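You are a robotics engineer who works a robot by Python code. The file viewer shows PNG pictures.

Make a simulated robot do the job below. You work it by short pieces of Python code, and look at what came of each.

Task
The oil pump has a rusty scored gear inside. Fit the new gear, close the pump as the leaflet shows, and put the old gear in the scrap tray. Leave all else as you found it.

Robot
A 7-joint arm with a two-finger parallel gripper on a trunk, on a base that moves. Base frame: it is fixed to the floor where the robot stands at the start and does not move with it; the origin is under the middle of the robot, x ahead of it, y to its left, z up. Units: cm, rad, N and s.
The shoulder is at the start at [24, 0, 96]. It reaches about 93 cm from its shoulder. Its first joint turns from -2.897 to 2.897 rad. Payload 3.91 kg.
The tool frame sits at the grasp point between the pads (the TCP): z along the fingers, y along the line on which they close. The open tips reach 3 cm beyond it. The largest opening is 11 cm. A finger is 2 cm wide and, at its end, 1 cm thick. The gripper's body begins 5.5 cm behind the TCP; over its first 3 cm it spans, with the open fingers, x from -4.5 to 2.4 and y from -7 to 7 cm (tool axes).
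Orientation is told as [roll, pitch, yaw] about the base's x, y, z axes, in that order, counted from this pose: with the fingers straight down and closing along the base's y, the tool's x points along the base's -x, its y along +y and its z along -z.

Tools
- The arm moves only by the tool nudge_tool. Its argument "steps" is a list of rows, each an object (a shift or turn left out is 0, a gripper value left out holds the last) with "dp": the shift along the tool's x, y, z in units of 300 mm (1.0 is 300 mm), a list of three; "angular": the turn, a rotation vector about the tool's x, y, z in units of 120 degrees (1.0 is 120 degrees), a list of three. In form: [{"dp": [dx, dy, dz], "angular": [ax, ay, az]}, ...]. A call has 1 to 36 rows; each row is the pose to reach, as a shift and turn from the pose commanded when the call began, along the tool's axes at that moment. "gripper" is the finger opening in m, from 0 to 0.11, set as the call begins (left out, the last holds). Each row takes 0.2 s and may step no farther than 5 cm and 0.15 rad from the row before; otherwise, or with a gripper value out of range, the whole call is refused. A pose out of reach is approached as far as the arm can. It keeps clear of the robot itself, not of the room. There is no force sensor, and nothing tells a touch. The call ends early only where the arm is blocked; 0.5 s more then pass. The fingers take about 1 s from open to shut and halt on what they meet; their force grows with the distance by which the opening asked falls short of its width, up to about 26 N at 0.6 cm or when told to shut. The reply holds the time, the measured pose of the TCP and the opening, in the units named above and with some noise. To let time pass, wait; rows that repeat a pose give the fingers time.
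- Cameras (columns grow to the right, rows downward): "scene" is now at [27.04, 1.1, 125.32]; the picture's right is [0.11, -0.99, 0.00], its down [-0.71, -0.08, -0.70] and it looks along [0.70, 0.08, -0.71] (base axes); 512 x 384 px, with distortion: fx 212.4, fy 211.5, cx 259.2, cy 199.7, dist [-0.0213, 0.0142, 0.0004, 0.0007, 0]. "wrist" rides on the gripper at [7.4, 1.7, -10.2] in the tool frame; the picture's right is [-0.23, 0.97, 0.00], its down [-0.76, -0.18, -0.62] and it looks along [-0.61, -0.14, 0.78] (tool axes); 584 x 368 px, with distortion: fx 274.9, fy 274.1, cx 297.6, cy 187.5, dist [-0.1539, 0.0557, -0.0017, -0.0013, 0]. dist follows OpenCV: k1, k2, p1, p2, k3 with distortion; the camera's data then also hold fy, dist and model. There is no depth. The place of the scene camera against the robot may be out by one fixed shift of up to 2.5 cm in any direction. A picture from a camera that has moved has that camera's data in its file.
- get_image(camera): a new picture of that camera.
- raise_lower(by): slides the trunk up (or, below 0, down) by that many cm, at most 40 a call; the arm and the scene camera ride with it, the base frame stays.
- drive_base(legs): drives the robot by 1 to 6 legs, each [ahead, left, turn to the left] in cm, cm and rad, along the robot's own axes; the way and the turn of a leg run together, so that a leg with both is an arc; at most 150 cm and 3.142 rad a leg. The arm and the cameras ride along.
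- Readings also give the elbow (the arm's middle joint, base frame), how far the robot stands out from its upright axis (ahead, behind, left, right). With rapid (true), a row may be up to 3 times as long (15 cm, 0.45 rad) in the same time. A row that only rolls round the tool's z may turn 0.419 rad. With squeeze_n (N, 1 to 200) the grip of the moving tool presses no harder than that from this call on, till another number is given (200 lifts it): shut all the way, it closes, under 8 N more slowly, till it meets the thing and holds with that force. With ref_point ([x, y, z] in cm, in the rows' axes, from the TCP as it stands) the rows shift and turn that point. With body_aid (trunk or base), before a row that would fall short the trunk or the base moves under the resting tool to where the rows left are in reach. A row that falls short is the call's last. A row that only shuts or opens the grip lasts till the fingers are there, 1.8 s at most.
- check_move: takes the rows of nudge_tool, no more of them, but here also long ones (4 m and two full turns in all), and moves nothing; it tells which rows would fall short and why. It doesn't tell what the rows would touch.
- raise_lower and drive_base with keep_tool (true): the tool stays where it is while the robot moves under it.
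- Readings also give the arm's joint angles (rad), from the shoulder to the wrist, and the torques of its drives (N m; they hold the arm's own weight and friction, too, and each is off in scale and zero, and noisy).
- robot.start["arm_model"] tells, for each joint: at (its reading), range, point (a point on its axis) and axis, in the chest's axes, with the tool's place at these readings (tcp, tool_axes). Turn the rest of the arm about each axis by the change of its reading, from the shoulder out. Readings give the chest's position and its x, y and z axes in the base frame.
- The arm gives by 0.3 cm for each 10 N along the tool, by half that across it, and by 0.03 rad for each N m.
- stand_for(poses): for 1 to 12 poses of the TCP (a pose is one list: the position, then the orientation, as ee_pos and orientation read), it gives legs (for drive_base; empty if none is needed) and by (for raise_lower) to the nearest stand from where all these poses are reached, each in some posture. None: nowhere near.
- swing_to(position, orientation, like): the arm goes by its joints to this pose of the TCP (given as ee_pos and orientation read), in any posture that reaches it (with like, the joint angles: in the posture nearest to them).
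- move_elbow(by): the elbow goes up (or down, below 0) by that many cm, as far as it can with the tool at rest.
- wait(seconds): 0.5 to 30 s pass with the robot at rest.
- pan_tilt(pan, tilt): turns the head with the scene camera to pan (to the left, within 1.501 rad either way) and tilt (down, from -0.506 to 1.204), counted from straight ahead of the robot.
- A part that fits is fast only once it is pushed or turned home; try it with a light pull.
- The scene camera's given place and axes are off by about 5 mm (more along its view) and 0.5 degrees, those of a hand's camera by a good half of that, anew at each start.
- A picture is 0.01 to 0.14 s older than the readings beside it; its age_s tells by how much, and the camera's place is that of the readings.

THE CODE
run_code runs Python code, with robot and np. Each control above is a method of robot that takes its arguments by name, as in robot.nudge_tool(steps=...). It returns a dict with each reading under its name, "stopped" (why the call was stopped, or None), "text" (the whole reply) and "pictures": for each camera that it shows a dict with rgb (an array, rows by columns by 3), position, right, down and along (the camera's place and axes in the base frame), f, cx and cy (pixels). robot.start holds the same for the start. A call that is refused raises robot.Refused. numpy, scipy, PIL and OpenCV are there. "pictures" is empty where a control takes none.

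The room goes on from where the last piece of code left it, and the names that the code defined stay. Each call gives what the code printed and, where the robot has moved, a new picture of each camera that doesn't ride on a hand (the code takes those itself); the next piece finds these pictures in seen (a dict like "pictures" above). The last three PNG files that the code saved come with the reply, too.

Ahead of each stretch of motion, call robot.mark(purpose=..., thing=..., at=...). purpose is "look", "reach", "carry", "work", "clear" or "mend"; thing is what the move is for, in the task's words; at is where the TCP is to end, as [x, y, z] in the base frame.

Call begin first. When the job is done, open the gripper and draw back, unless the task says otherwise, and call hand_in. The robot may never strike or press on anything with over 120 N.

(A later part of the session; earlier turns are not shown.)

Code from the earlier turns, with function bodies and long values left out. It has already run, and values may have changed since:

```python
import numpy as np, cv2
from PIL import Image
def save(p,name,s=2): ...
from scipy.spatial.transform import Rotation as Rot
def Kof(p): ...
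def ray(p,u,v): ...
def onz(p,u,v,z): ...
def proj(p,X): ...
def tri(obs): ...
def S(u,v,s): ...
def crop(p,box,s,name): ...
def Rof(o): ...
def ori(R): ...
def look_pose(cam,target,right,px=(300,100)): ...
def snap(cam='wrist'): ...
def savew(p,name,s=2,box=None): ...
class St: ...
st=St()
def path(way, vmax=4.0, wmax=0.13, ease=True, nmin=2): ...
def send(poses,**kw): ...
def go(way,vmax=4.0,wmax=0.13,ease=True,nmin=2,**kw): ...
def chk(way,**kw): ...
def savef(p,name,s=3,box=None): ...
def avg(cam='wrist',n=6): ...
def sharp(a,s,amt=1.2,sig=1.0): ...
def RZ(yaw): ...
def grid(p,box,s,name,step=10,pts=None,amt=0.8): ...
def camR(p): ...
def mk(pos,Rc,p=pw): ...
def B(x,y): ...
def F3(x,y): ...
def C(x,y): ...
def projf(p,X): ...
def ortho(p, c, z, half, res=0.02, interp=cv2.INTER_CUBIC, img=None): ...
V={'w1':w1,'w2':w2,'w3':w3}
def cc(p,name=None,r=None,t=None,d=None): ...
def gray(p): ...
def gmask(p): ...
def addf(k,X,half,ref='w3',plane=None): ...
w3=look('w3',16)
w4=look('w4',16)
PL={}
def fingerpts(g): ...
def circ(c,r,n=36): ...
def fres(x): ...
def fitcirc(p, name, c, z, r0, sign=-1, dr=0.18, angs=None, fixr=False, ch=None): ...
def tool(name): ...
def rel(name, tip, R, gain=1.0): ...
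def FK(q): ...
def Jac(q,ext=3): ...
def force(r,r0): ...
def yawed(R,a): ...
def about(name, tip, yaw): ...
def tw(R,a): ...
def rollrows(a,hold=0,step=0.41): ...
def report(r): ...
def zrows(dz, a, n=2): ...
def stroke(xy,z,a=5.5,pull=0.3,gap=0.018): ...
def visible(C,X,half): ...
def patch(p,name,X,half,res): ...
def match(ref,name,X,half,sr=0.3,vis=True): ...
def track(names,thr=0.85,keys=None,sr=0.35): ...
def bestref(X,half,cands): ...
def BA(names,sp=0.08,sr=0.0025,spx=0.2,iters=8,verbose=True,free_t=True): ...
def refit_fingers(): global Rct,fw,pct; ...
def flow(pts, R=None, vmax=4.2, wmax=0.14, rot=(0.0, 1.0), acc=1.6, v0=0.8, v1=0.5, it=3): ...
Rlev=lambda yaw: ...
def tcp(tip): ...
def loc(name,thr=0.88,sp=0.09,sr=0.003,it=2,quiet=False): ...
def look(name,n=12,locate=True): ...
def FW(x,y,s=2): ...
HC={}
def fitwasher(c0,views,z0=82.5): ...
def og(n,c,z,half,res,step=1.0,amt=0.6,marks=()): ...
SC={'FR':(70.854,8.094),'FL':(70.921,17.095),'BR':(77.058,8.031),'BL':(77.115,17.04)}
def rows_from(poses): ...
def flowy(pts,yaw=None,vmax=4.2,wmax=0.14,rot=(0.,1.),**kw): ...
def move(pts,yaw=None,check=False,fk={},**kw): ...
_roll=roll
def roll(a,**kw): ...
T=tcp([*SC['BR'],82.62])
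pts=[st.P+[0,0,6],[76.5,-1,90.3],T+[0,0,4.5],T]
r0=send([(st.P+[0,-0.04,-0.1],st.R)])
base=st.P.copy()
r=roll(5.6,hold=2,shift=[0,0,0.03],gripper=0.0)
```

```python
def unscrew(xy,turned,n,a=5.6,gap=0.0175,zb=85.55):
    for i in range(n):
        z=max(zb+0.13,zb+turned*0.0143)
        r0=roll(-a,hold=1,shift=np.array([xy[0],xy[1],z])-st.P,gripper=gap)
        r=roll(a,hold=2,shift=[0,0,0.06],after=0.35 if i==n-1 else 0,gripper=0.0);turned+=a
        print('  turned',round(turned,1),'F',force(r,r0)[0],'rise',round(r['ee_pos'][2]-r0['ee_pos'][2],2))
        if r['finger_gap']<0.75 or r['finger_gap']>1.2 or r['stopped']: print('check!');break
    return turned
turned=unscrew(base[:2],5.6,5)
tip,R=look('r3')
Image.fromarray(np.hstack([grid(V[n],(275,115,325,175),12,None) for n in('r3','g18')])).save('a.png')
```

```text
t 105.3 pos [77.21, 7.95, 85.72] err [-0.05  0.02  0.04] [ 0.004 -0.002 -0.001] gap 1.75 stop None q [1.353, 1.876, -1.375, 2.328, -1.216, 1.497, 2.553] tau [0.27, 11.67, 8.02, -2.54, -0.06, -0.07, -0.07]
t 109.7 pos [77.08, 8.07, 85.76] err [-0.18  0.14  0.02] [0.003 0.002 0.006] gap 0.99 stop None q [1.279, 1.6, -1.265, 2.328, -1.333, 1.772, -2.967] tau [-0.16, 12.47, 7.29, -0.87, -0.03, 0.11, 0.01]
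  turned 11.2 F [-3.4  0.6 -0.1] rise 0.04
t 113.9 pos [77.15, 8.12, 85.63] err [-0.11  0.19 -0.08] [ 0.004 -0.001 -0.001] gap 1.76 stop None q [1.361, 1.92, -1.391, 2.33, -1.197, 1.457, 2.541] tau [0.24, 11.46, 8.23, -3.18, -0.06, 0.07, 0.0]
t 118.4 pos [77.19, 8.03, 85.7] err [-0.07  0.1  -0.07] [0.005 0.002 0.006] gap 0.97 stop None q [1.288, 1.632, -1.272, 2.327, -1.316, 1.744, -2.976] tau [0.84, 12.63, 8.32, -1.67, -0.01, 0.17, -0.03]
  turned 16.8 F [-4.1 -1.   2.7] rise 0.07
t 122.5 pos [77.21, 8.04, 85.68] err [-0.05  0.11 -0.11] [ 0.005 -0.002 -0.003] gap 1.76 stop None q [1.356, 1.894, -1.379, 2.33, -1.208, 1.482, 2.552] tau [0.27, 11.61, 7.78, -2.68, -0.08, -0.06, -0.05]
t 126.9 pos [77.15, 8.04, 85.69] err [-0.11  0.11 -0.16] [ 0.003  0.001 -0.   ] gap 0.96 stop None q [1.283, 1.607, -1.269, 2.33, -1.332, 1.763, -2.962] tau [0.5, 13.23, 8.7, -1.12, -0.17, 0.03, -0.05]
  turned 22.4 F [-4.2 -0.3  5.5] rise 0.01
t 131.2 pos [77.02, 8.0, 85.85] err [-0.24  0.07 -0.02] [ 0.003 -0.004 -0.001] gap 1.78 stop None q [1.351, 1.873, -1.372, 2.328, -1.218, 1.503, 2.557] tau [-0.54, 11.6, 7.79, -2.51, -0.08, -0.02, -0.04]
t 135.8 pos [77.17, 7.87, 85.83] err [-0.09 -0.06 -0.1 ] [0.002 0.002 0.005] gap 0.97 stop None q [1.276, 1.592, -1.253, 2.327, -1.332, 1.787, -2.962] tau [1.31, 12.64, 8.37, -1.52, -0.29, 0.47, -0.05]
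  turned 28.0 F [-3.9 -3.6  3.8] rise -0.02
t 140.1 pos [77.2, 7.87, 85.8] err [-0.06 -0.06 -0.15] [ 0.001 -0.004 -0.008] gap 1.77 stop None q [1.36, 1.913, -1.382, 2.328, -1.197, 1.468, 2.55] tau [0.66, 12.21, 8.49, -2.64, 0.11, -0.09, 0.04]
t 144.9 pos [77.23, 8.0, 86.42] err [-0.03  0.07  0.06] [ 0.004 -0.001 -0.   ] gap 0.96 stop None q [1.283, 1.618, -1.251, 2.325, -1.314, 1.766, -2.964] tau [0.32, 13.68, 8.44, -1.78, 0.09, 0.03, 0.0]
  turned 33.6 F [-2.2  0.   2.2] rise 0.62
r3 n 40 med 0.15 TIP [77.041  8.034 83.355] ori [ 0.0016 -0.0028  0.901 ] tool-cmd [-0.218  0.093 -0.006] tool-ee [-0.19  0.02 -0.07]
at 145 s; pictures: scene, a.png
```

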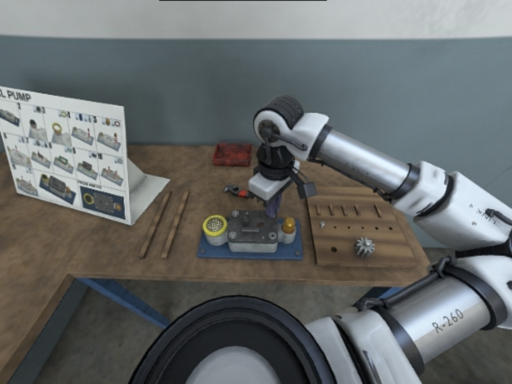

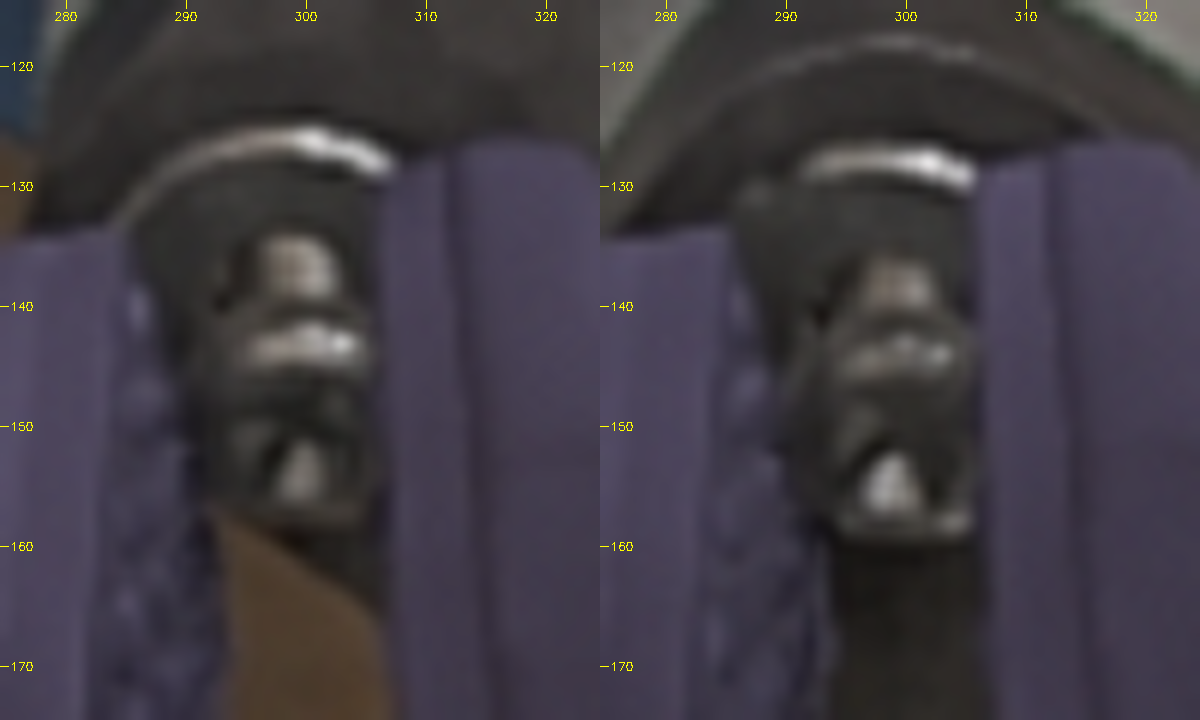

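```python
def toboard(hk,xo=-0.03,mid=None):
    h=HC[hk];T=tcp([h[0]+xo,h[1],80.3])
    robot.mark(purpose='carry',thing='cover screw',at=[float(x) for x in T+[0,0,-1.6]])
    up=st.P.copy();up[2]=92.3
    pts=[up]+(mid or [])+[[T[0],T[1]+2.5,91.5],T+[0,0,5.5],T]
    return pts
pts=toboard('h1')
move(pts,0,check=True,fk=dict(rot=(0.2,0.85),v0=0.6,v1=0.3,acc=1.1))
r=move(pts,0,fk=dict(rot=(0.2,0.85),v0=0.6,v1=0.3,acc=1.1))
def stip(name,L=2.3,rad=0.28):
    # the held screw's tip from the picture: centre column and near edge of the shank
    g=gray(V[name]);rgb=V[name]['rgb'].astype(float)
    return g
tip,R=look('b7')
def showins(name,h,zb,L=2.3,x=-0.03,box=(278,108,322,162),s=16):
    tip,R=tool(name);tip=tip+3*R[:,2];q=cc(V[name],name)
    s_=tip+R@[x,0.0,L]
    print('screw tip',s_.round(3),'hole-tip',(np.r_[h,zb]-s_).round(3))
    return grid(V[name],box,s,None,pts=np.vstack([projf(q,circ([*h,zb],0.33)),projf(q,circ(s_,0.28))]))
Image.fromarray(showins('b7',HC['h1'],PL['b'])).save('a.png')
```

```text
12 every row is in reach
[[77.3, 7.9, 86.9], [77.3, 7.9, 88.4], [77.2, 7.2, 90.8], [77.2, 4.4, 91.9], [77.1, 1.3, 91.9], [77.1, -1.7, 91.7], [77.0, -4.8, 91.2], [77.0, -7.5, 90.0], [77.0, -8.5, 87.1], [77.0, -8.6, 84.9], [77.0, -8.6, 83.6], [77.0, -8.6, 83.4]]
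t 147.6 pos [76.84, -8.57, 83.2] err [-0.15  0.05 -0.17] [0.006 0.    0.002] gap 0.96 stop None q [1.658, 1.649, -1.389, 2.176, -1.401, 1.674, -2.608] tau [0.24, 14.35, 9.37, -0.56, -0.01, 0.05, -0.02]
b7 n 16 med 0.17 TIP [76.817 -8.544 80.222] ori [-0.0005  0.0011  0.0018] tool-cmd [-0.17   0.077 -0.148] tool-ee [-0.02  0.03  0.02]
screw tip [76.845 -8.545 77.922] hole-tip [-0.024 -0.014 -0.437]
at 148 s; pictures: scene, a.png
```

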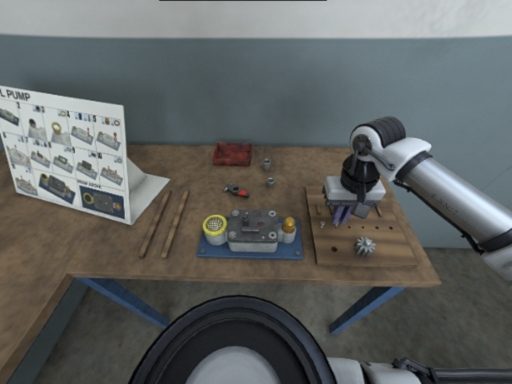

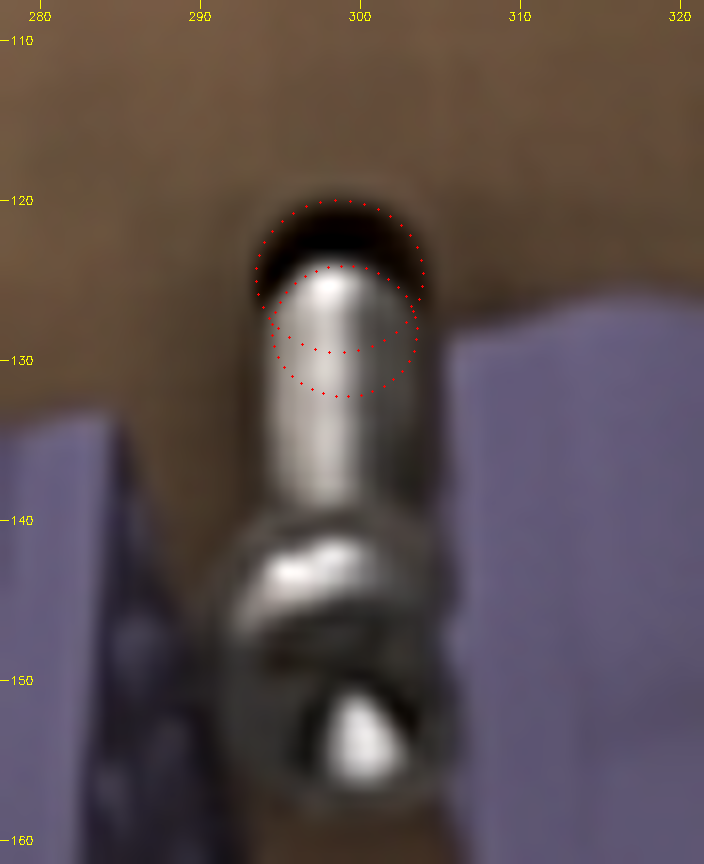

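```python
def insert(tipz,dxy=(0,0),zend=78.72,name='b8'):
    r0=st.last
    r=go([(st.P+[dxy[0],dxy[1],-0.15],st.R),(st.P+[dxy[0],dxy[1],79.4-tipz],st.R)],vmax=0.35,ease=False);F=force(r,r0)[0];print(F)
    tip,R=look(name,6)
    if F[2]<-4 or tip[2]>79.6: print('not in');return False
    r=go([(st.P+[0,0,zend-tip[2]],st.R)],vmax=0.4,ease=False);F=force(r,r0)[0];print(F)
    return F[2]>-6
ok=insert(tip[2],(-0.02,-0.01))
look('b9',6)
Image.fromarray(np.hstack([grid(V[n],(275,115,325,170),14,None) for n in('b8','b9')])).save('a.png')
```

```text
t 148.5 pos [76.91, -8.63, 82.44] err [-0.06 -0.   -0.11] [0.006 0.    0.004] gap 0.96 stop None q [1.658, 1.641, -1.405, 2.182, -1.417, 1.665, -2.608] tau [0.26, 13.86, 9.25, -0.53, 0.0, -0.08, 0.02]
[ 0.4  0.2 -1. ]
b8 n 15 med 0.21 TIP [76.827 -8.564 79.462] ori [ 0.0001 -0.0004  0.0035] tool-cmd [-0.145  0.064 -0.086] tool-ee [-0.08  0.07  0.02]
t 149.2 pos [76.8, -8.58, 81.58] err [-0.17  0.05 -0.23] [0.006 0.    0.004] gap 0.96 stop None q [1.66, 1.632, -1.421, 2.185, -1.433, 1.656, -2.606] tau [0.72, 13.77, 9.18, -0.54, -0.08, -0.07, 0.01]
[-0.  -0.4 -1.2]
b9 n 8 med 0.23 TIP [76.829 -8.543 78.746] ori [-0.0005 -0.0009  0.0024] tool-cmd [-0.144  0.088 -0.06 ] tool-ee [0.03 0.04 0.17]
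at 149 s; pictures: scene, a.png
```

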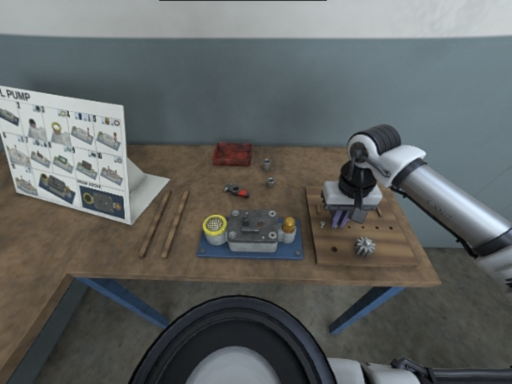

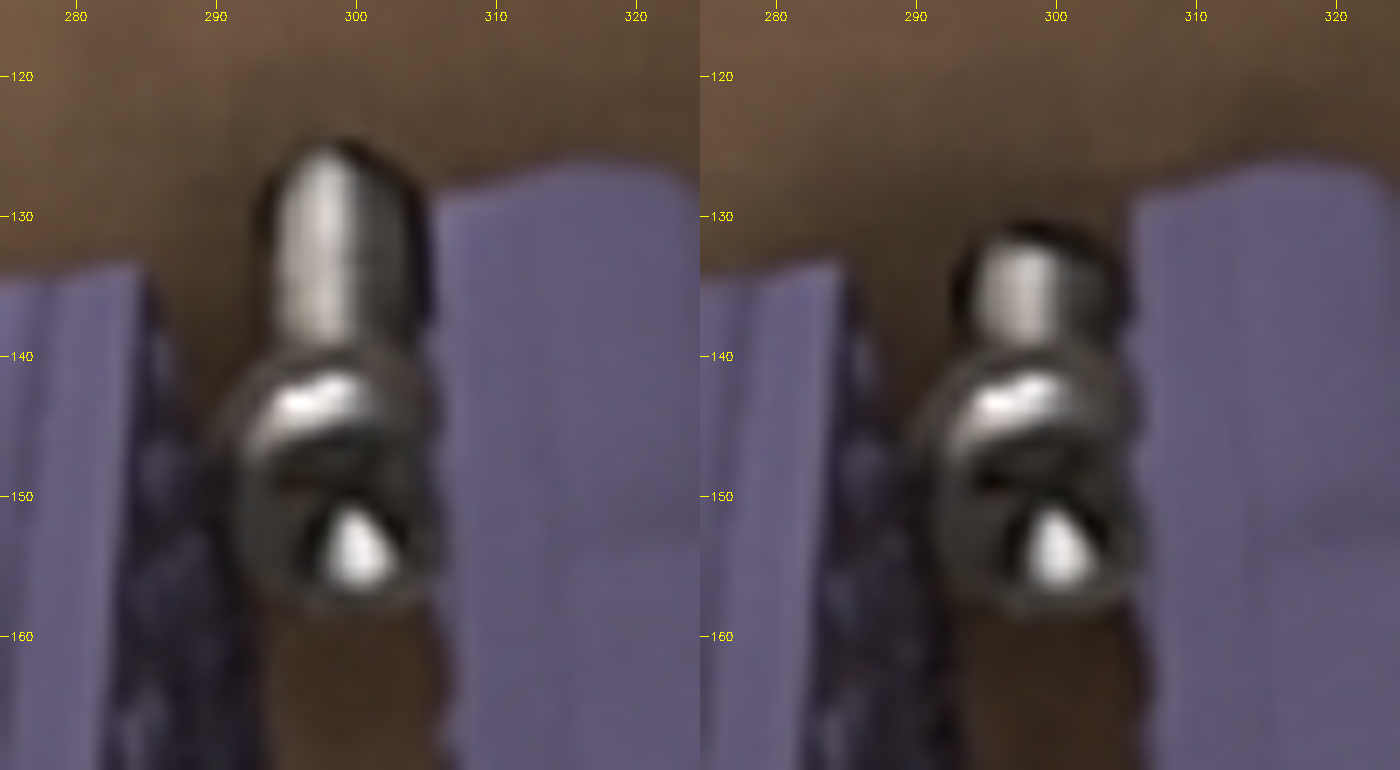

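```python
def toscrew(k,yaw,gap,tipz=82.58,mid=None,check=False):
    T=tcp([*SC[k],tipz])
    pts=[st.P+[0,0,6.5],[st.P[0],st.P[1]+4.5,91.3]]+(mid or [])+[T+[0,0,5.5],T]
    fk=dict(rot=(0.1,0.88),v1=0.3,acc=1.1)
    if check: return move(pts,yaw,check=True,rapid=True,fk=fk)
    robot.mark(purpose='clear',thing='cover screw',at=[float(x) for x in st.P])
    send([(st.P,st.R)],gripper=gap)
    robot.mark(purpose='reach',thing='cover screw',at=[float(x) for x in T])
    return move(pts,yaw,rapid=True,fk=fk)
toscrew('BL',-4.45,0.0175,check=True)
r=toscrew('BL',-4.45,0.0175)
tip,R=look('r4')
grid(V['r4'],(255,110,340,175),12,'a.png')
print(robot.check_move(steps=rollrows(5.6))['text'])
```

```text
17 every row is in reach
[[77.0, -8.6, 82.6], [77.0, -8.6, 84.4], [77.0, -8.4, 86.8], [77.0, -7.3, 89.0], [77.0, -5.3, 90.3], [77.0, -2.9, 90.8], [77.0, -0.5, 91.0], [77.1, 2.0, 91.2], [77.1, 4.4, 91.2], [77.1, 6.9, 91.2], [77.2, 9.3, 91.1], [77.2, 11.7, 91.0], [77.3, 14.1, 90.5], [77.3, 16.3, 89.5], [77.3, 17.0, 87.3], [77.3, 17.0, 85.9], [77.3, 17.0, 85.6]]
t 150.0 pos [76.8, -8.57, 81.58] err [-0.17  0.06 -0.23] [0.006 0.    0.004] gap 1.77 stop None q [1.66, 1.632, -1.421, 2.185, -1.433, 1.656, -2.606] tau [0.35, 14.3, 8.99, -0.58, 0.05, 0.01, -0.01]
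t 153.7 pos [77.13, 16.97, 85.75] err [-0.19 -0.01  0.1 ] [-0.001 -0.004 -0.   ] gap 1.77 stop None q [1.077, 1.885, -1.374, 2.323, -1.211, 1.499, 2.574] tau [0.44, 11.58, 8.4, -2.36, -0.03, 0.0, -0.03]
r4 n 4 med 0.19 TIP [77.1   17.035 82.781] ori [-2.000e-04  3.500e-03  1.832e+00] tool-cmd [-0.218  0.065  0.131] tool-ee [-0.03  0.08  0.03]
every row is in reach
at 154 s; pictures: scene, a.png
```

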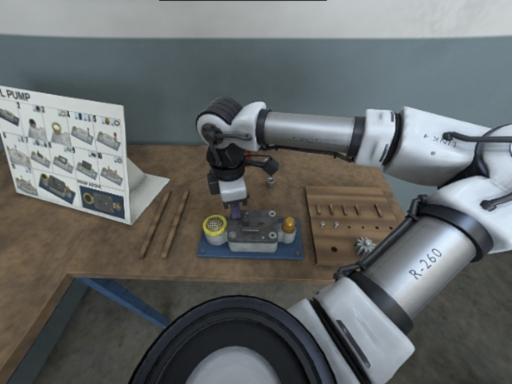

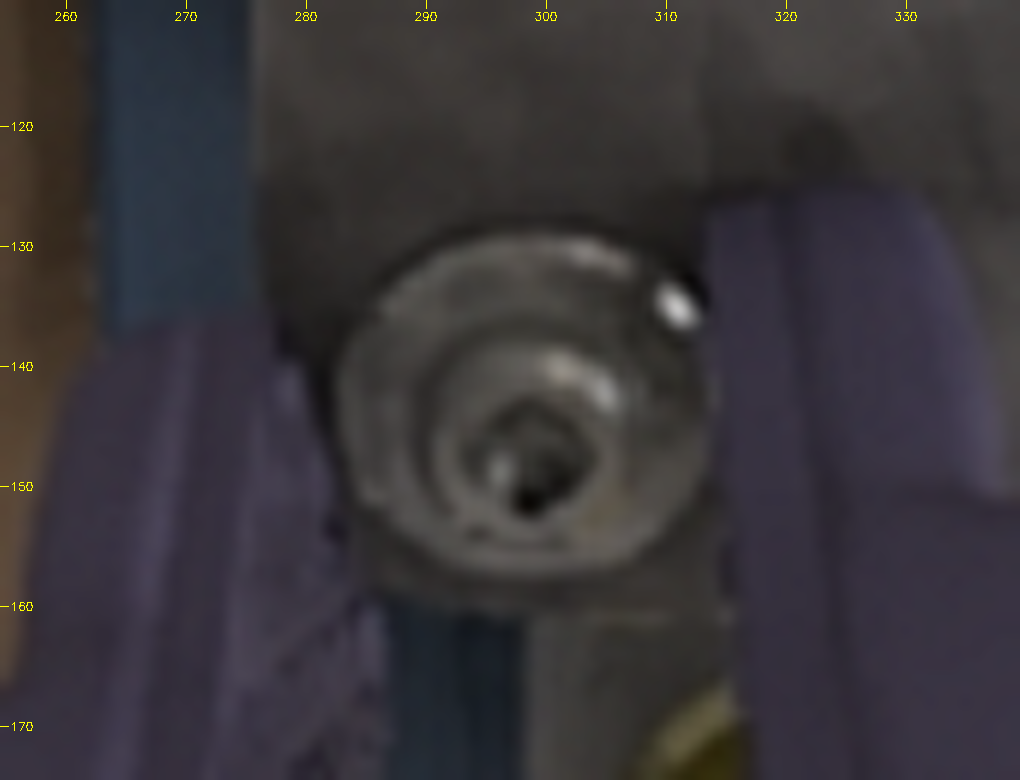

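```python
r0=send([(st.P+[0,0,-0.09],st.R),(st.P+[0,0,-0.15],st.R)])
tip,R=look('r5',6)
if tip[2]<82.69:
    robot.mark(purpose='work',thing='cover screw',at=[float(x) for x in st.P])
    base=st.P.copy()
    r=roll(5.6,hold=2,shift=[0,0,0.1],gripper=0.0);print(force(r,r0))
    tip,R=look('r6')
    Image.fromarray(np.hstack([grid(V[n],(275,115,325,175),12,None) for n in('r5','r6','r2')])).save('a.png')
```

```text
t 154.3 pos [77.11, 17.07, 85.55] err [-0.2   0.09  0.05] [-0.001 -0.006  0.002] gap 1.76 stop None q [1.077, 1.883, -1.379, 2.325, -1.216, 1.496, 2.574] tau [0.12, 11.31, 7.06, -2.3, -0.13, -0.12, -0.04]
r5 n 3 med 0.11 TIP [77.109 17.013 82.646] ori [-1.800e-03  4.000e-03  1.833e+00] tool-cmd [-0.214  0.043  0.146] tool-ee [-0.01 -0.05  0.1 ]
t 158.7 pos [77.09, 16.93, 85.67] err [-0.22 -0.05  0.07] [-0.001 -0.003  0.   ] gap 0.95 stop None q [1.009, 1.618, -1.272, 2.323, -1.332, 1.758, -2.946] tau [-0.8, 12.21, 7.16, -0.99, 0.17, -0.59, -0.04]
(array([-3. ,  1.6,  2. ]), array([-3.38,  3.04,  0.71, -0.68, -0.66, -0.11]))
r6 n 24 med 0.18 TIP [77.123 17.012 82.721] ori [-0.0038  0.0021  1.1492] tool-cmd [-0.2    0.042  0.12 ] tool-ee [0.03 0.09 0.05]
at 159 s; pictures: scene, a.png
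```

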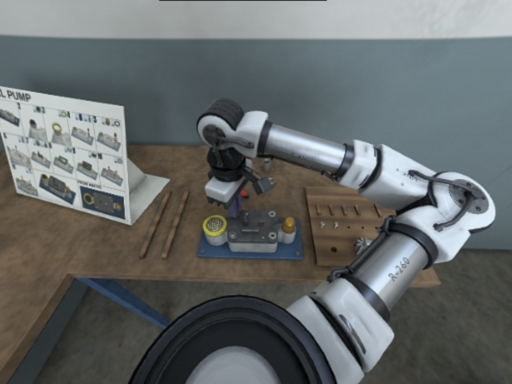

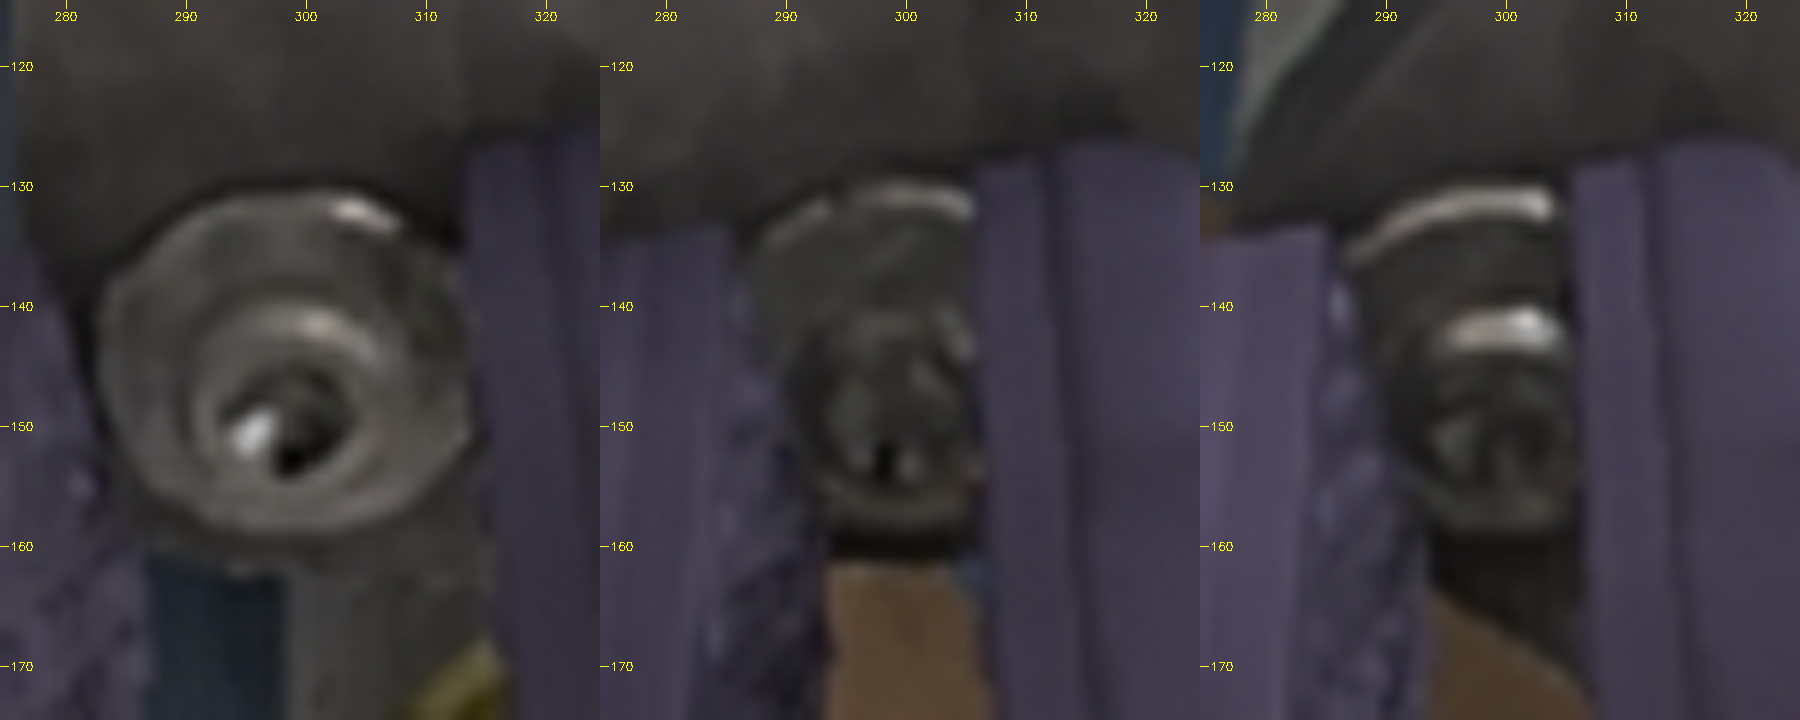

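```python
turned=unscrew(base[:2],5.6,5,zb=85.5)
tip,R=look('r7')
Image.fromarray(np.hstack([grid(V[n],(275,115,325,175),12,None) for n in('r7','r3')])).save('a.png')
```

```text
t 162.9 pos [77.2, 17.07, 85.56] err [-0.11  0.09 -0.07] [ 0.006 -0.005 -0.001] gap 1.75 stop None q [1.091, 1.925, -1.395, 2.327, -1.196, 1.449, 2.557] tau [0.52, 11.66, 8.24, -2.36, 0.05, -0.13, -0.02]
t 167.3 pos [77.23, 16.96, 85.63] err [-0.08 -0.02 -0.06] [ 0.004 -0.002 -0.001] gap 0.95 stop None q [1.002, 1.581, -1.26, 2.325, -1.346, 1.787, -2.939] tau [0.01, 12.81, 8.48, -1.18, -0.17, 0.08, -0.06]
  turned 11.2 F [-2.5 -0.1  2.7] rise 0.07
t 171.7 pos [77.23, 17.03, 85.55] err [-0.08  0.05 -0.11] [ 0.004 -0.003 -0.001] gap 1.75 stop None q [1.084, 1.908, -1.388, 2.325, -1.203, 1.47, 2.564] tau [0.8, 12.43, 8.31, -2.24, 0.1, -0.15, -0.01]
t 176.2 pos [77.28, 16.98, 85.74] err [-0.03  0.    0.02] [ 0.002 -0.001  0.006] gap 0.97 stop None q [1.016, 1.634, -1.274, 2.321, -1.318, 1.744, -2.958] tau [0.32, 12.77, 8.7, -1.24, -0.1, 0.23, 0.04]
  turned 16.8 F [-2.2  0.2  1.9] rise 0.19
t 180.5 pos [77.25, 17.06, 85.7] err [-0.06  0.08 -0.04] [0.007 0.    0.001] gap 1.76 stop None q [1.08, 1.885, -1.382, 2.325, -1.215, 1.487, 2.567] tau [0.84, 12.73, 8.33, -2.36, 0.11, -0.1, -0.02]
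t 184.9 pos [77.19, 16.92, 85.71] err [-0.12 -0.06 -0.09] [ 0.006 -0.008  0.005] gap 0.96 stop None q [1.011, 1.611, -1.264, 2.327, -1.332, 1.761, -2.951] tau [0.49, 12.75, 8.3, -0.18, 0.66, 0.3, -0.01]
  turned 22.4 F [-5.8 -0.1  1.8] rise 0.01
t 189.0 pos [77.2, 16.96, 85.74] err [-0.11 -0.02 -0.08] [-0.    -0.004  0.001] gap 1.78 stop None q [1.087, 1.934, -1.389, 2.323, -1.189, 1.454, 2.557] tau [0.5, 12.09, 7.6, -2.67, -0.1, -0.08, -0.06]
t 193.4 pos [77.24, 17.09, 86.03] err [-0.08  0.11  0.15] [ 0.    -0.005  0.002] gap 0.97 stop None q [1.016, 1.637, -1.271, 2.323, -1.318, 1.74, -2.955] tau [0.17, 12.71, 8.6, -1.26, -0.21, 0.09, -0.03]
  turned 28.0 F [-3.4  0.2  4.2] rise 0.29
t 197.7 pos [77.22, 17.05, 85.99] err [-0.09  0.07  0.09] [ 0.001 -0.002 -0.001] gap 1.73 stop None q [1.086, 1.911, -1.382, 2.323, -1.197, 1.473, 2.564] tau [-0.15, 11.68, 8.18, -3.13, 0.11, 0.1, -0.01]
t 202.5 pos [77.25, 17.16, 86.19] err [-0.06  0.18 -0.12] [ 0.005 -0.001 -0.004] gap 0.97 stop None q [1.007, 1.618, -1.253, 2.318, -1.316, 1.768, -2.943] tau [0.06, 13.68, 8.55, -1.95, 0.11, 0.03, -0.04]
  turned 33.6 F [-3.1 -1.5  4.2] rise 0.2
r7 n 24 med 0.25 TIP [77.115 17.126 83.293] ori [ 0.0013 -0.0042  1.1466] tool-cmd [-0.202  0.133 -0.018] tool-ee [-0.14 -0.05  0.1 ]
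at 203 s; pictures: scene, a.png
```

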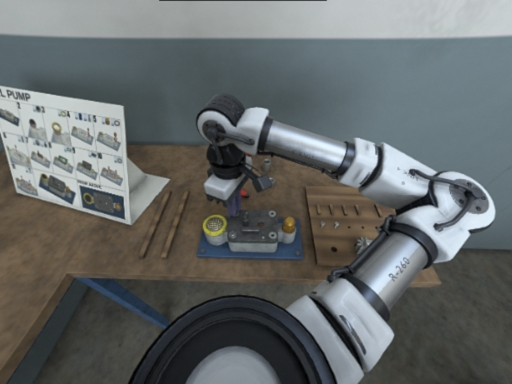

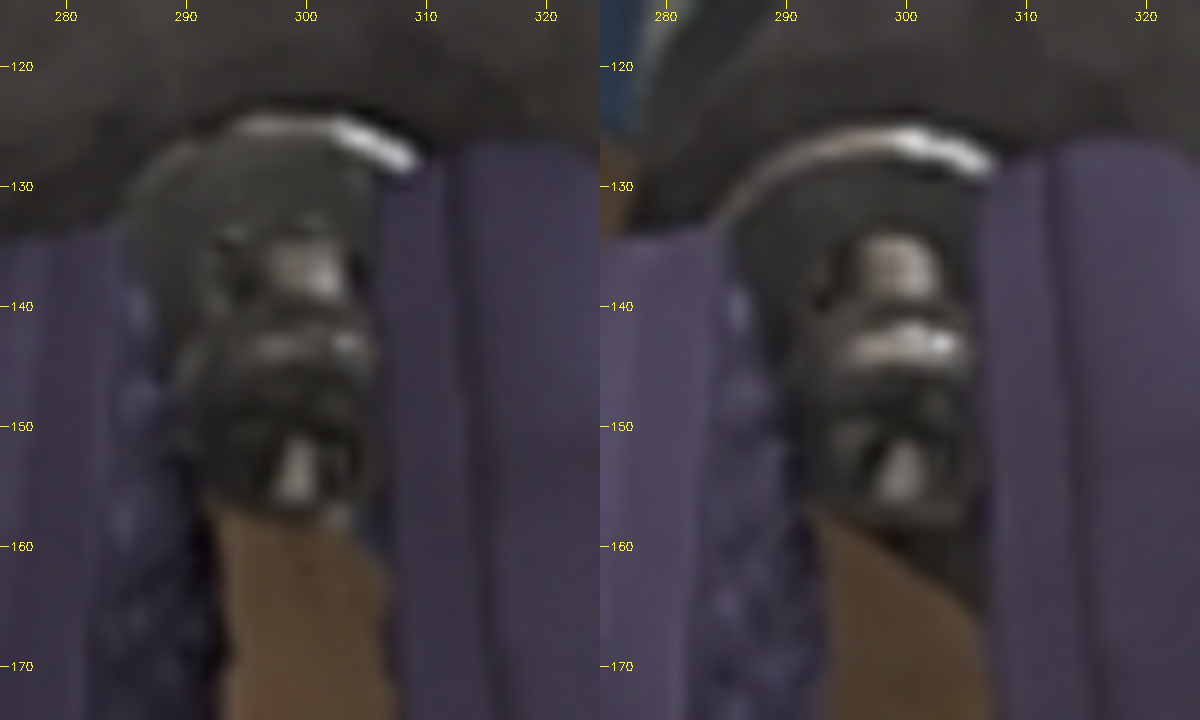

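```python
pts=toboard('h2',mid=[[77.2,11,92.3]])
r=move(pts,0,fk=dict(rot=(0.2,0.85),v0=0.6,v1=0.3,acc=1.1))
tip,R=look('b10')
Image.fromarray(showins('b10',HC['h2'],PL['b'])).save('a.png')
```

```text
t 205.8 pos [76.89, -12.07, 83.4] err [-0.07  0.15  0.03] [0.003 0.004 0.003] gap 0.97 stop None q [1.691, 1.63, -1.388, 2.108, -1.422, 1.702, -2.71] tau [0.38, 14.39, 9.41, -0.68, 0.0, -0.11, -0.07]
b10 n 12 med 0.12 TIP [ 76.815 -12.124  80.357] ori [-0.0006  0.0038  0.002 ] tool-cmd [-0.135  0.097 -0.014] tool-ee [-0.06 -0.05 -0.04]
screw tip [ 76.836 -12.125  78.056] hole-tip [-0.044 -0.033 -0.572]
at 206 s; pictures: scene, a.png
```

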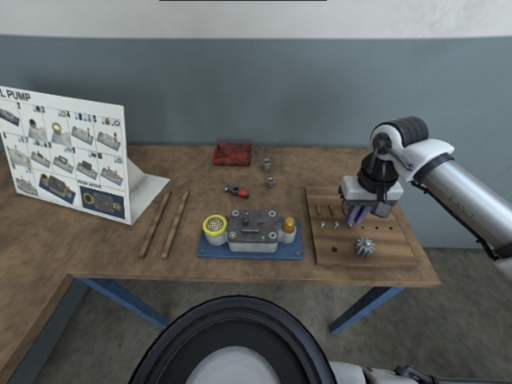

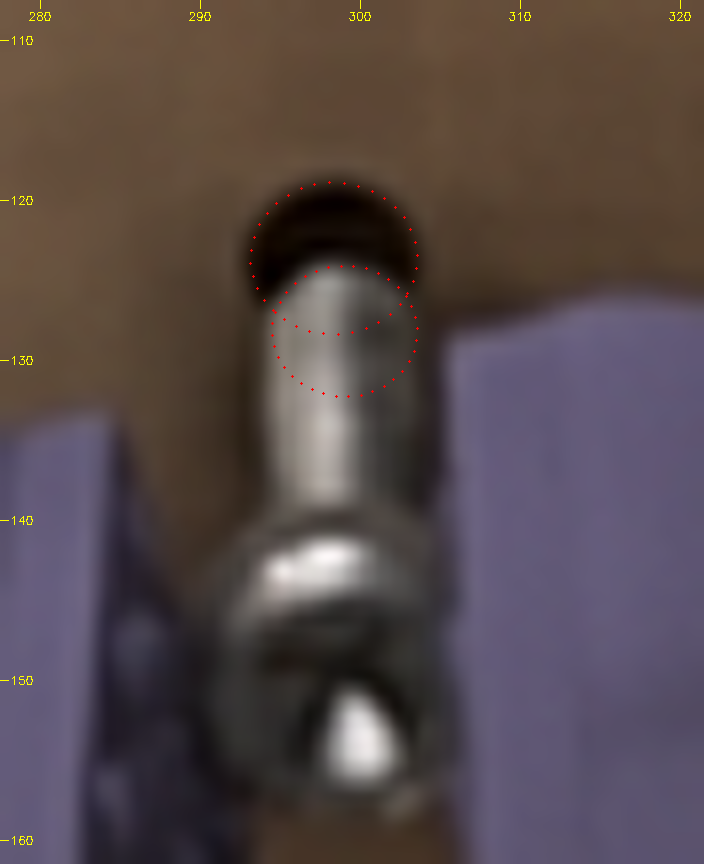

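```python
ok=insert(tip[2],(-0.04,-0.03),name='b11');print(ok)
look('b12',6)
Image.fromarray(np.hstack([grid(V[n],(275,115,325,170),14,None) for n in('b11','b12')])).save('a.png')
toscrew('FL',-4.45,0.0155,check=True,mid=[[70.6,9,91.3]])
```

```text
t 206.8 pos [76.82, -12.12, 82.33] err [-0.1   0.13 -0.08] [0.003 0.004 0.004] gap 0.97 stop None q [1.696, 1.618, -1.407, 2.117, -1.442, 1.689, -2.71] tau [0.51, 14.53, 9.69, -0.29, 0.01, -0.07, -0.02]
[-0.8  0.5  1.1]
b11 n 7 med 0.18 TIP [ 76.724 -12.125  79.379] ori [0.0004 0.0047 0.0039] tool-cmd [-0.184  0.123 -0.035] tool-ee [-0.08 -0.01  0.05]
t 207.7 pos [76.79, -12.16, 81.51] err [-0.13  0.09 -0.24] [0.003 0.004 0.004] gap 0.97 stop None q [1.696, 1.611, -1.421, 2.119, -1.456, 1.681, -2.71] tau [0.78, 14.35, 9.37, 0.0, -0.08, -0.11, 0.0]
[-1.4  0.5  0.4]
True
b12 n 6 med 0.14 TIP [ 76.734 -12.11   78.701] ori [-0.0002  0.0047  0.0033] tool-cmd [-0.175  0.14  -0.054] tool-ee [-0.04  0.05  0.19]
17 every row is in reach
[[76.9, -12.2, 82.5], [76.9, -12.2, 84.3], [76.9, -11.9, 87.2], [76.9, -10.4, 89.5], [76.6, -7.8, 90.6], [75.8, -5.0, 91.1], [74.8, -2.3, 91.3], [73.8, 0.4, 91.3], [72.9, 3.1, 91.3], [72.0, 5.9, 91.3], [71.3, 8.7, 91.3], [70.9, 11.5, 91.2], [71.0, 14.4, 91.1], [71.1, 16.7, 89.6], [71.1, 17.0, 87.3], [71.1, 17.0, 85.9], [71.1, 17.0, 85.6]]
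at 208 s; pictures: scene, a.png
```

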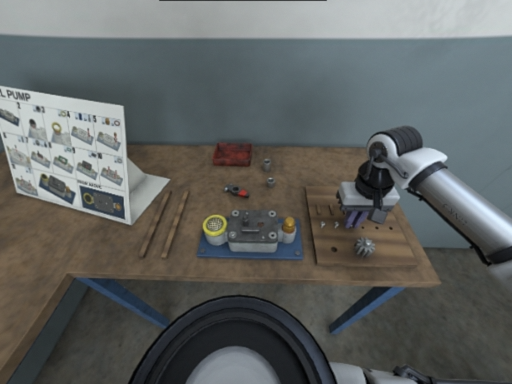

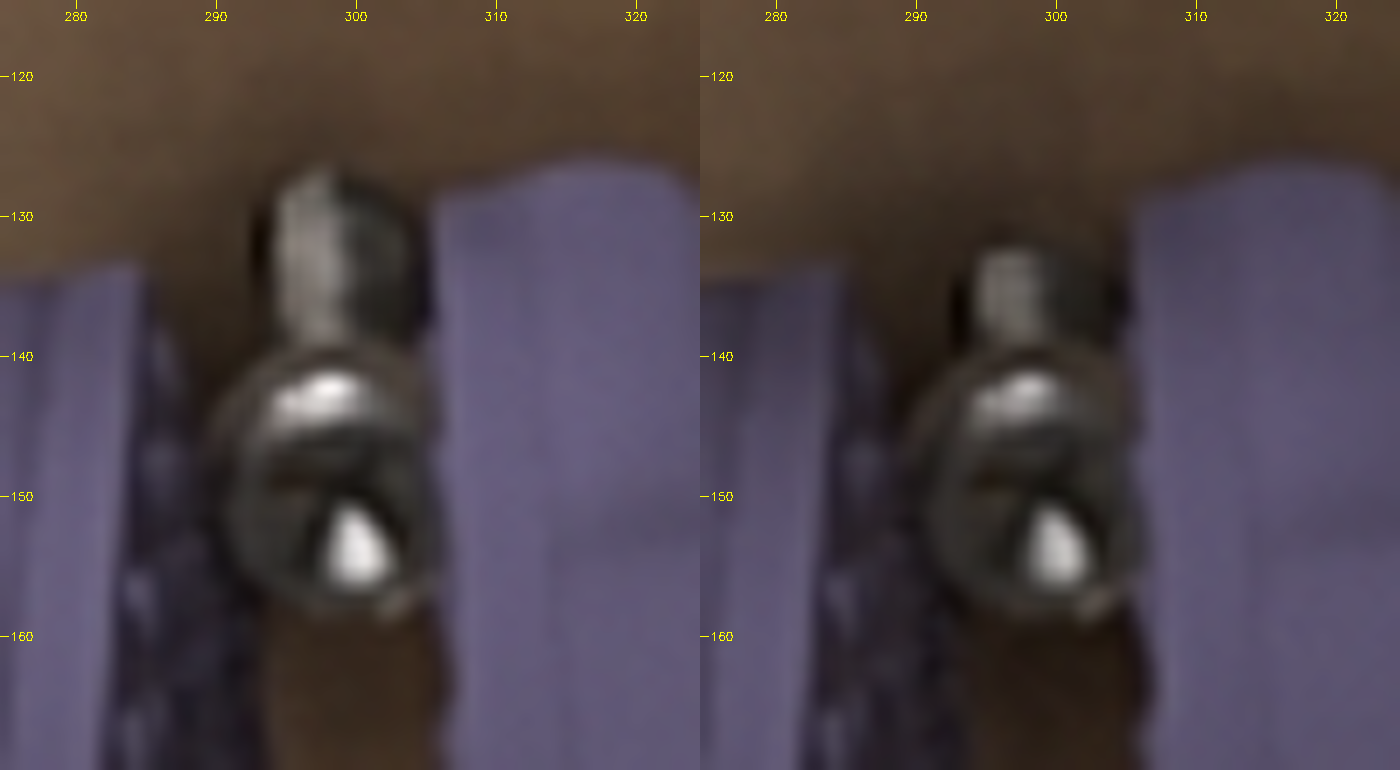

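```python
r=toscrew('FL',-4.45,0.015,mid=[[70.6,9,91.3]])
tip,R=look('r8')
grid(V['r8'],(255,70,370,175),10,'a.png')
print(robot.check_move(steps=rollrows(5.6))['text'])
```

```text
t 208.4 pos [76.75, -12.16, 81.5] err [-0.17  0.09 -0.25] [ 0.003 -0.003  0.004] gap 1.46 stop None q [1.702, 1.607, -1.419, 2.126, -1.461, 1.676, -2.71] tau [0.14, 14.36, 9.46, -0.48, 0.02, -0.02, -0.01]
t 212.1 pos [71.03, 17.09, 85.6] err [-0.09  0.05 -0.05] [-0.    -0.001 -0.001] gap 1.48 stop None q [1.155, 1.901, -1.3, 2.503, -1.161, 1.466, 2.683] tau [0.15, 10.51, 6.72, -3.04, -0.03, -0.05, -0.07]
r8 n 8 med 0.32 TIP [70.946 17.123 82.623] ori [0.0039 0.0023 1.8307] tool-cmd [-0.165  0.097 -0.027] tool-ee [-0.07  0.04  0.02]
every row is in reach
at 212 s; pictures: scene, a.png
```

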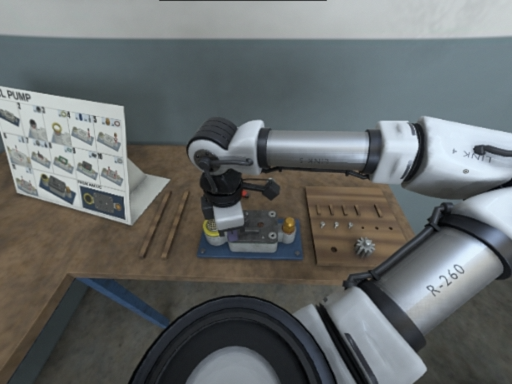

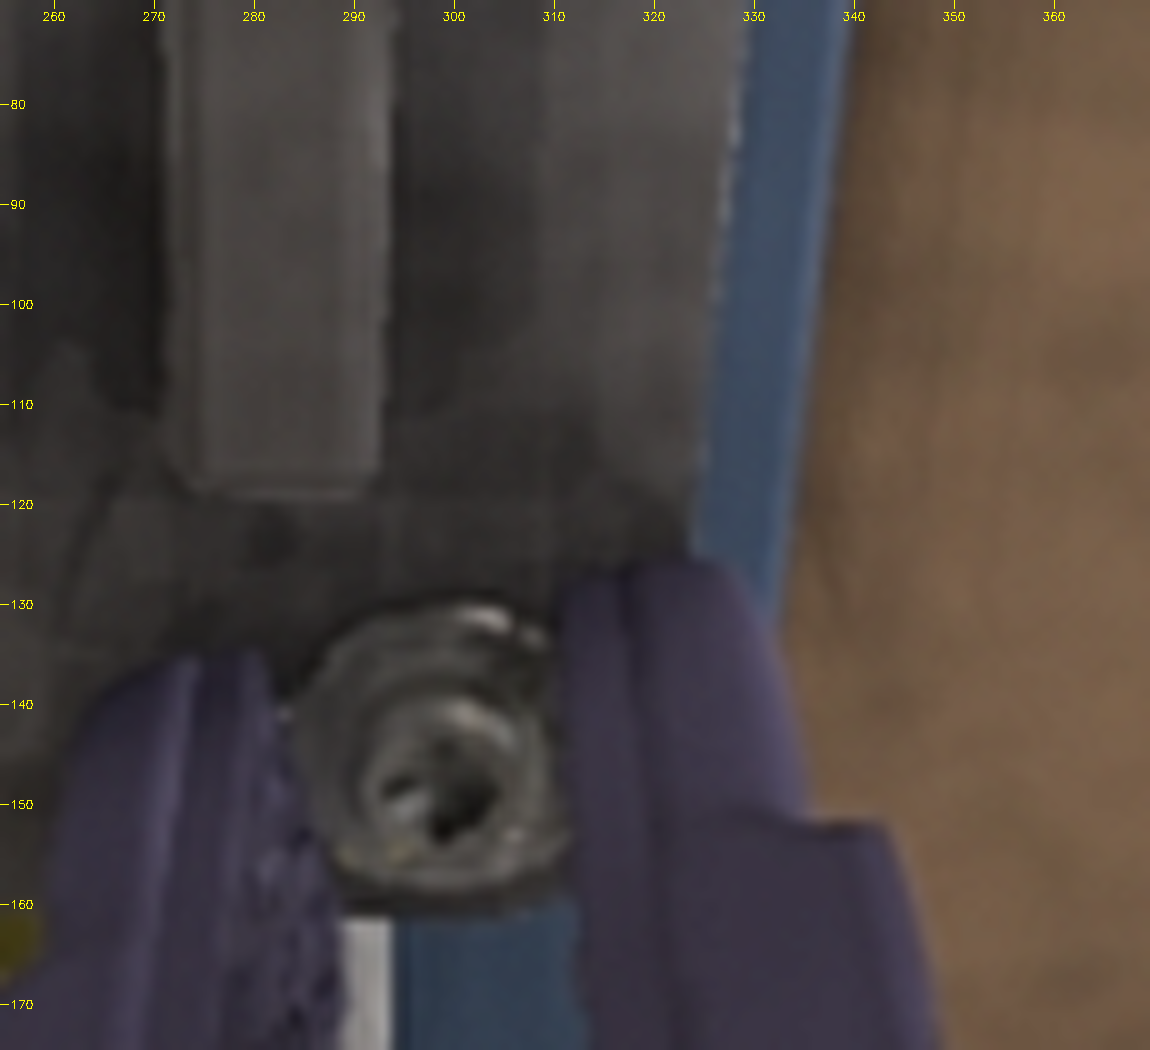

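```python
q=cc(V['r8'],'r8')
X,e=tri([(q,292.6,118.3),(cc(w3,'w3'),*projf(cc(w3,'w3'),[71.4,14.95,83.4])),(cc(w4,'w4'),*projf(cc(w4,'w4'),[71.5,15.05,83.4]))]);print(X,e,np.linalg.norm(X[:2]-SC['FL']))
robot.mark(purpose='work',thing='cover screw',at=[float(x) for x in st.P])
base=st.P.copy();r0=st.last
r=roll(5.6,hold=2,shift=[0,0,0.04],gripper=0.0);print(force(r,r0))
tip,R=look('r9')
Image.fromarray(np.hstack([grid(V[n],(275,115,325,175),12,None) for n in('r8','r9')])).save('a.png')
```

```text
[71.31938077 14.94135733 83.70043963] [array([ 0.2, -0.3]), array([0.1, 0.2]), array([ 0.2, -0. ])] 2.1901789876238027
t 216.5 pos [70.99, 17.02, 85.82] err [-0.13 -0.02  0.13] [ 0.003 -0.001 -0.002] gap 0.96 stop None q [1.054, 1.581, -1.21, 2.505, -1.269, 1.777, -2.806] tau [-0.09, 11.3, 6.74, -1.86, -0.57, -0.85, -0.04]
(array([-1. ,  1. ,  0.3]), array([-2.72,  1.89, -2.42, -0.26, -1.32, -0.2 ]))
r9 n 25 med 0.12 TIP [70.89  17.011 82.742] ori [0.0014 0.0013 1.1482] tool-cmd [-0.225 -0.023  0.052] tool-ee [-0.09 -0.01 -0.08]
at 216 s; pictures: scene, a.png
```

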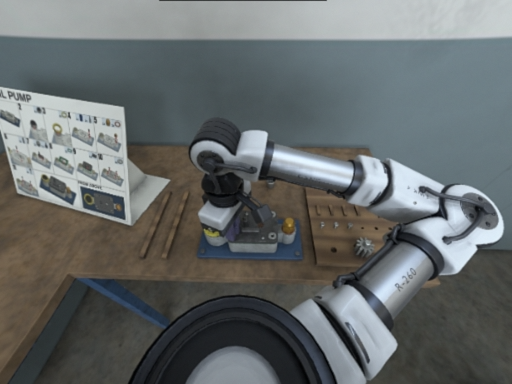

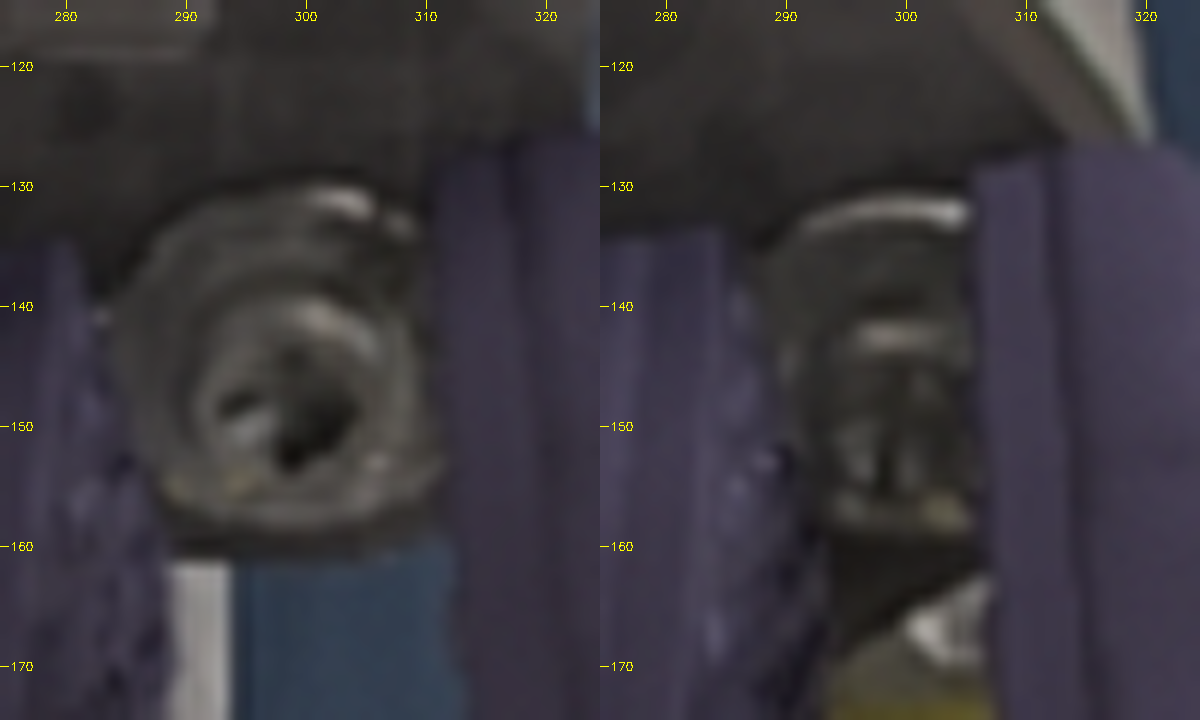

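```python
turned=unscrew(base[:2]+[0,0.04],5.6,5,gap=0.0145,zb=85.55)
tip,R=look('r10')
Image.fromarray(np.hstack([grid(V[n],(275,115,325,175),12,None) for n in('r10','r3')])).save('a.png')
```

```text
t 220.7 pos [71.01, 17.05, 85.51] err [-0.11 -0.02 -0.17] [ 0.003 -0.    -0.002] gap 1.43 stop None q [1.168, 1.923, -1.304, 2.505, -1.152, 1.44, 2.669] tau [0.53, 10.99, 6.93, -3.31, 0.0, -0.08, 0.01]
t 225.2 pos [71.02, 17.01, 85.78] err [-0.1  -0.06  0.04] [ 0.    -0.004 -0.002] gap 0.93 stop None q [1.059, 1.604, -1.21, 2.503, -1.258, 1.759, -2.81] tau [0.66, 11.38, 7.68, -2.17, 0.06, -0.02, 0.02]
  turned 11.2 F [-3.  -0.7  3.7] rise 0.27
t 229.3 pos [70.89, 17.2, 85.57] err [-0.23  0.12 -0.14] [ 0.003 -0.003 -0.004] gap 1.47 stop None q [1.175, 1.955, -1.309, 2.505, -1.14, 1.412, 2.662] tau [0.49, 10.75, 7.25, -3.61, 0.07, -0.08, 0.0]
t 233.7 pos [71.13, 17.06, 85.72] err [ 0.01 -0.02 -0.05] [ 0.006 -0.007  0.005] gap 0.92 stop None q [1.07, 1.614, -1.215, 2.506, -1.26, 1.738, -2.824] tau [0.24, 11.42, 6.63, -0.8, 0.45, 0.28, 0.02]
  turned 16.8 F [-6.3 -1.4  0.5] rise 0.15
t 237.7 pos [70.89, 17.1, 85.68] err [-0.23  0.03 -0.11] [ 0.002 -0.003 -0.007] gap 1.46 stop None q [1.162, 1.916, -1.299, 2.505, -1.154, 1.449, 2.683] tau [0.56, 10.8, 7.11, -3.04, 0.12, 0.0, -0.04]
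t 242.1 pos [71.16, 17.18, 85.79] err [ 0.04  0.11 -0.06] [ 0.003 -0.006  0.002] gap 0.97 stop None q [1.051, 1.585, -1.199, 2.505, -1.265, 1.777, -2.806] tau [0.12, 11.87, 6.87, -1.24, 0.56, 0.24, -0.05]
  turned 22.4 F [-4.8 -1.   2. ] rise 0.11
t 246.4 pos [70.96, 17.2, 85.76] err [-0.16  0.12 -0.11] [ 0.003 -0.001 -0.004] gap 1.48 stop None q [1.171, 1.941, -1.299, 2.503, -1.138, 1.428, 2.667] tau [0.61, 11.05, 7.15, -3.71, 0.11, -0.06, -0.01]
t 250.9 pos [71.07, 17.08, 85.87] err [-0.05  0.   -0.06] [ 0.005 -0.004  0.   ] gap 0.97 stop None q [1.058, 1.593, -1.206, 2.503, -1.26, 1.765, -2.81] tau [0.64, 11.99, 6.34, -0.57, 0.6, -0.02, -0.05]
  turned 28.0 F [-7.  -1.7  0.3] rise 0.11
t 255.1 pos [70.95, 17.06, 85.87] err [-0.17 -0.02 -0.08] [ 0.005 -0.002 -0.007] gap 1.46 stop None q [1.162, 1.902, -1.283, 2.501, -1.147, 1.468, 2.681] tau [0.59, 10.96, 6.95, -3.29, 0.0, -0.04, -0.09]
t 259.9 pos [70.93, 16.96, 86.32] err [-0.19 -0.11 -0.04] [ 0.004 -0.002  0.005] gap 0.97 stop None q [1.066, 1.628, -1.196, 2.499, -1.236, 1.744, -2.82] tau [0.08, 12.53, 7.56, -1.59, 0.52, 0.01, 0.05]
  turned 33.6 F [-5.3 -0.7  5.4] rise 0.45
r10 n 26 med 0.15 TIP [70.857 17.112 83.279] ori [-0.0017 -0.0042  1.1541] tool-cmd [-0.274  0.027 -0.081] tool-ee [-0.08  0.14 -0.04]
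at 260 s; pictures: scene, a.png
```

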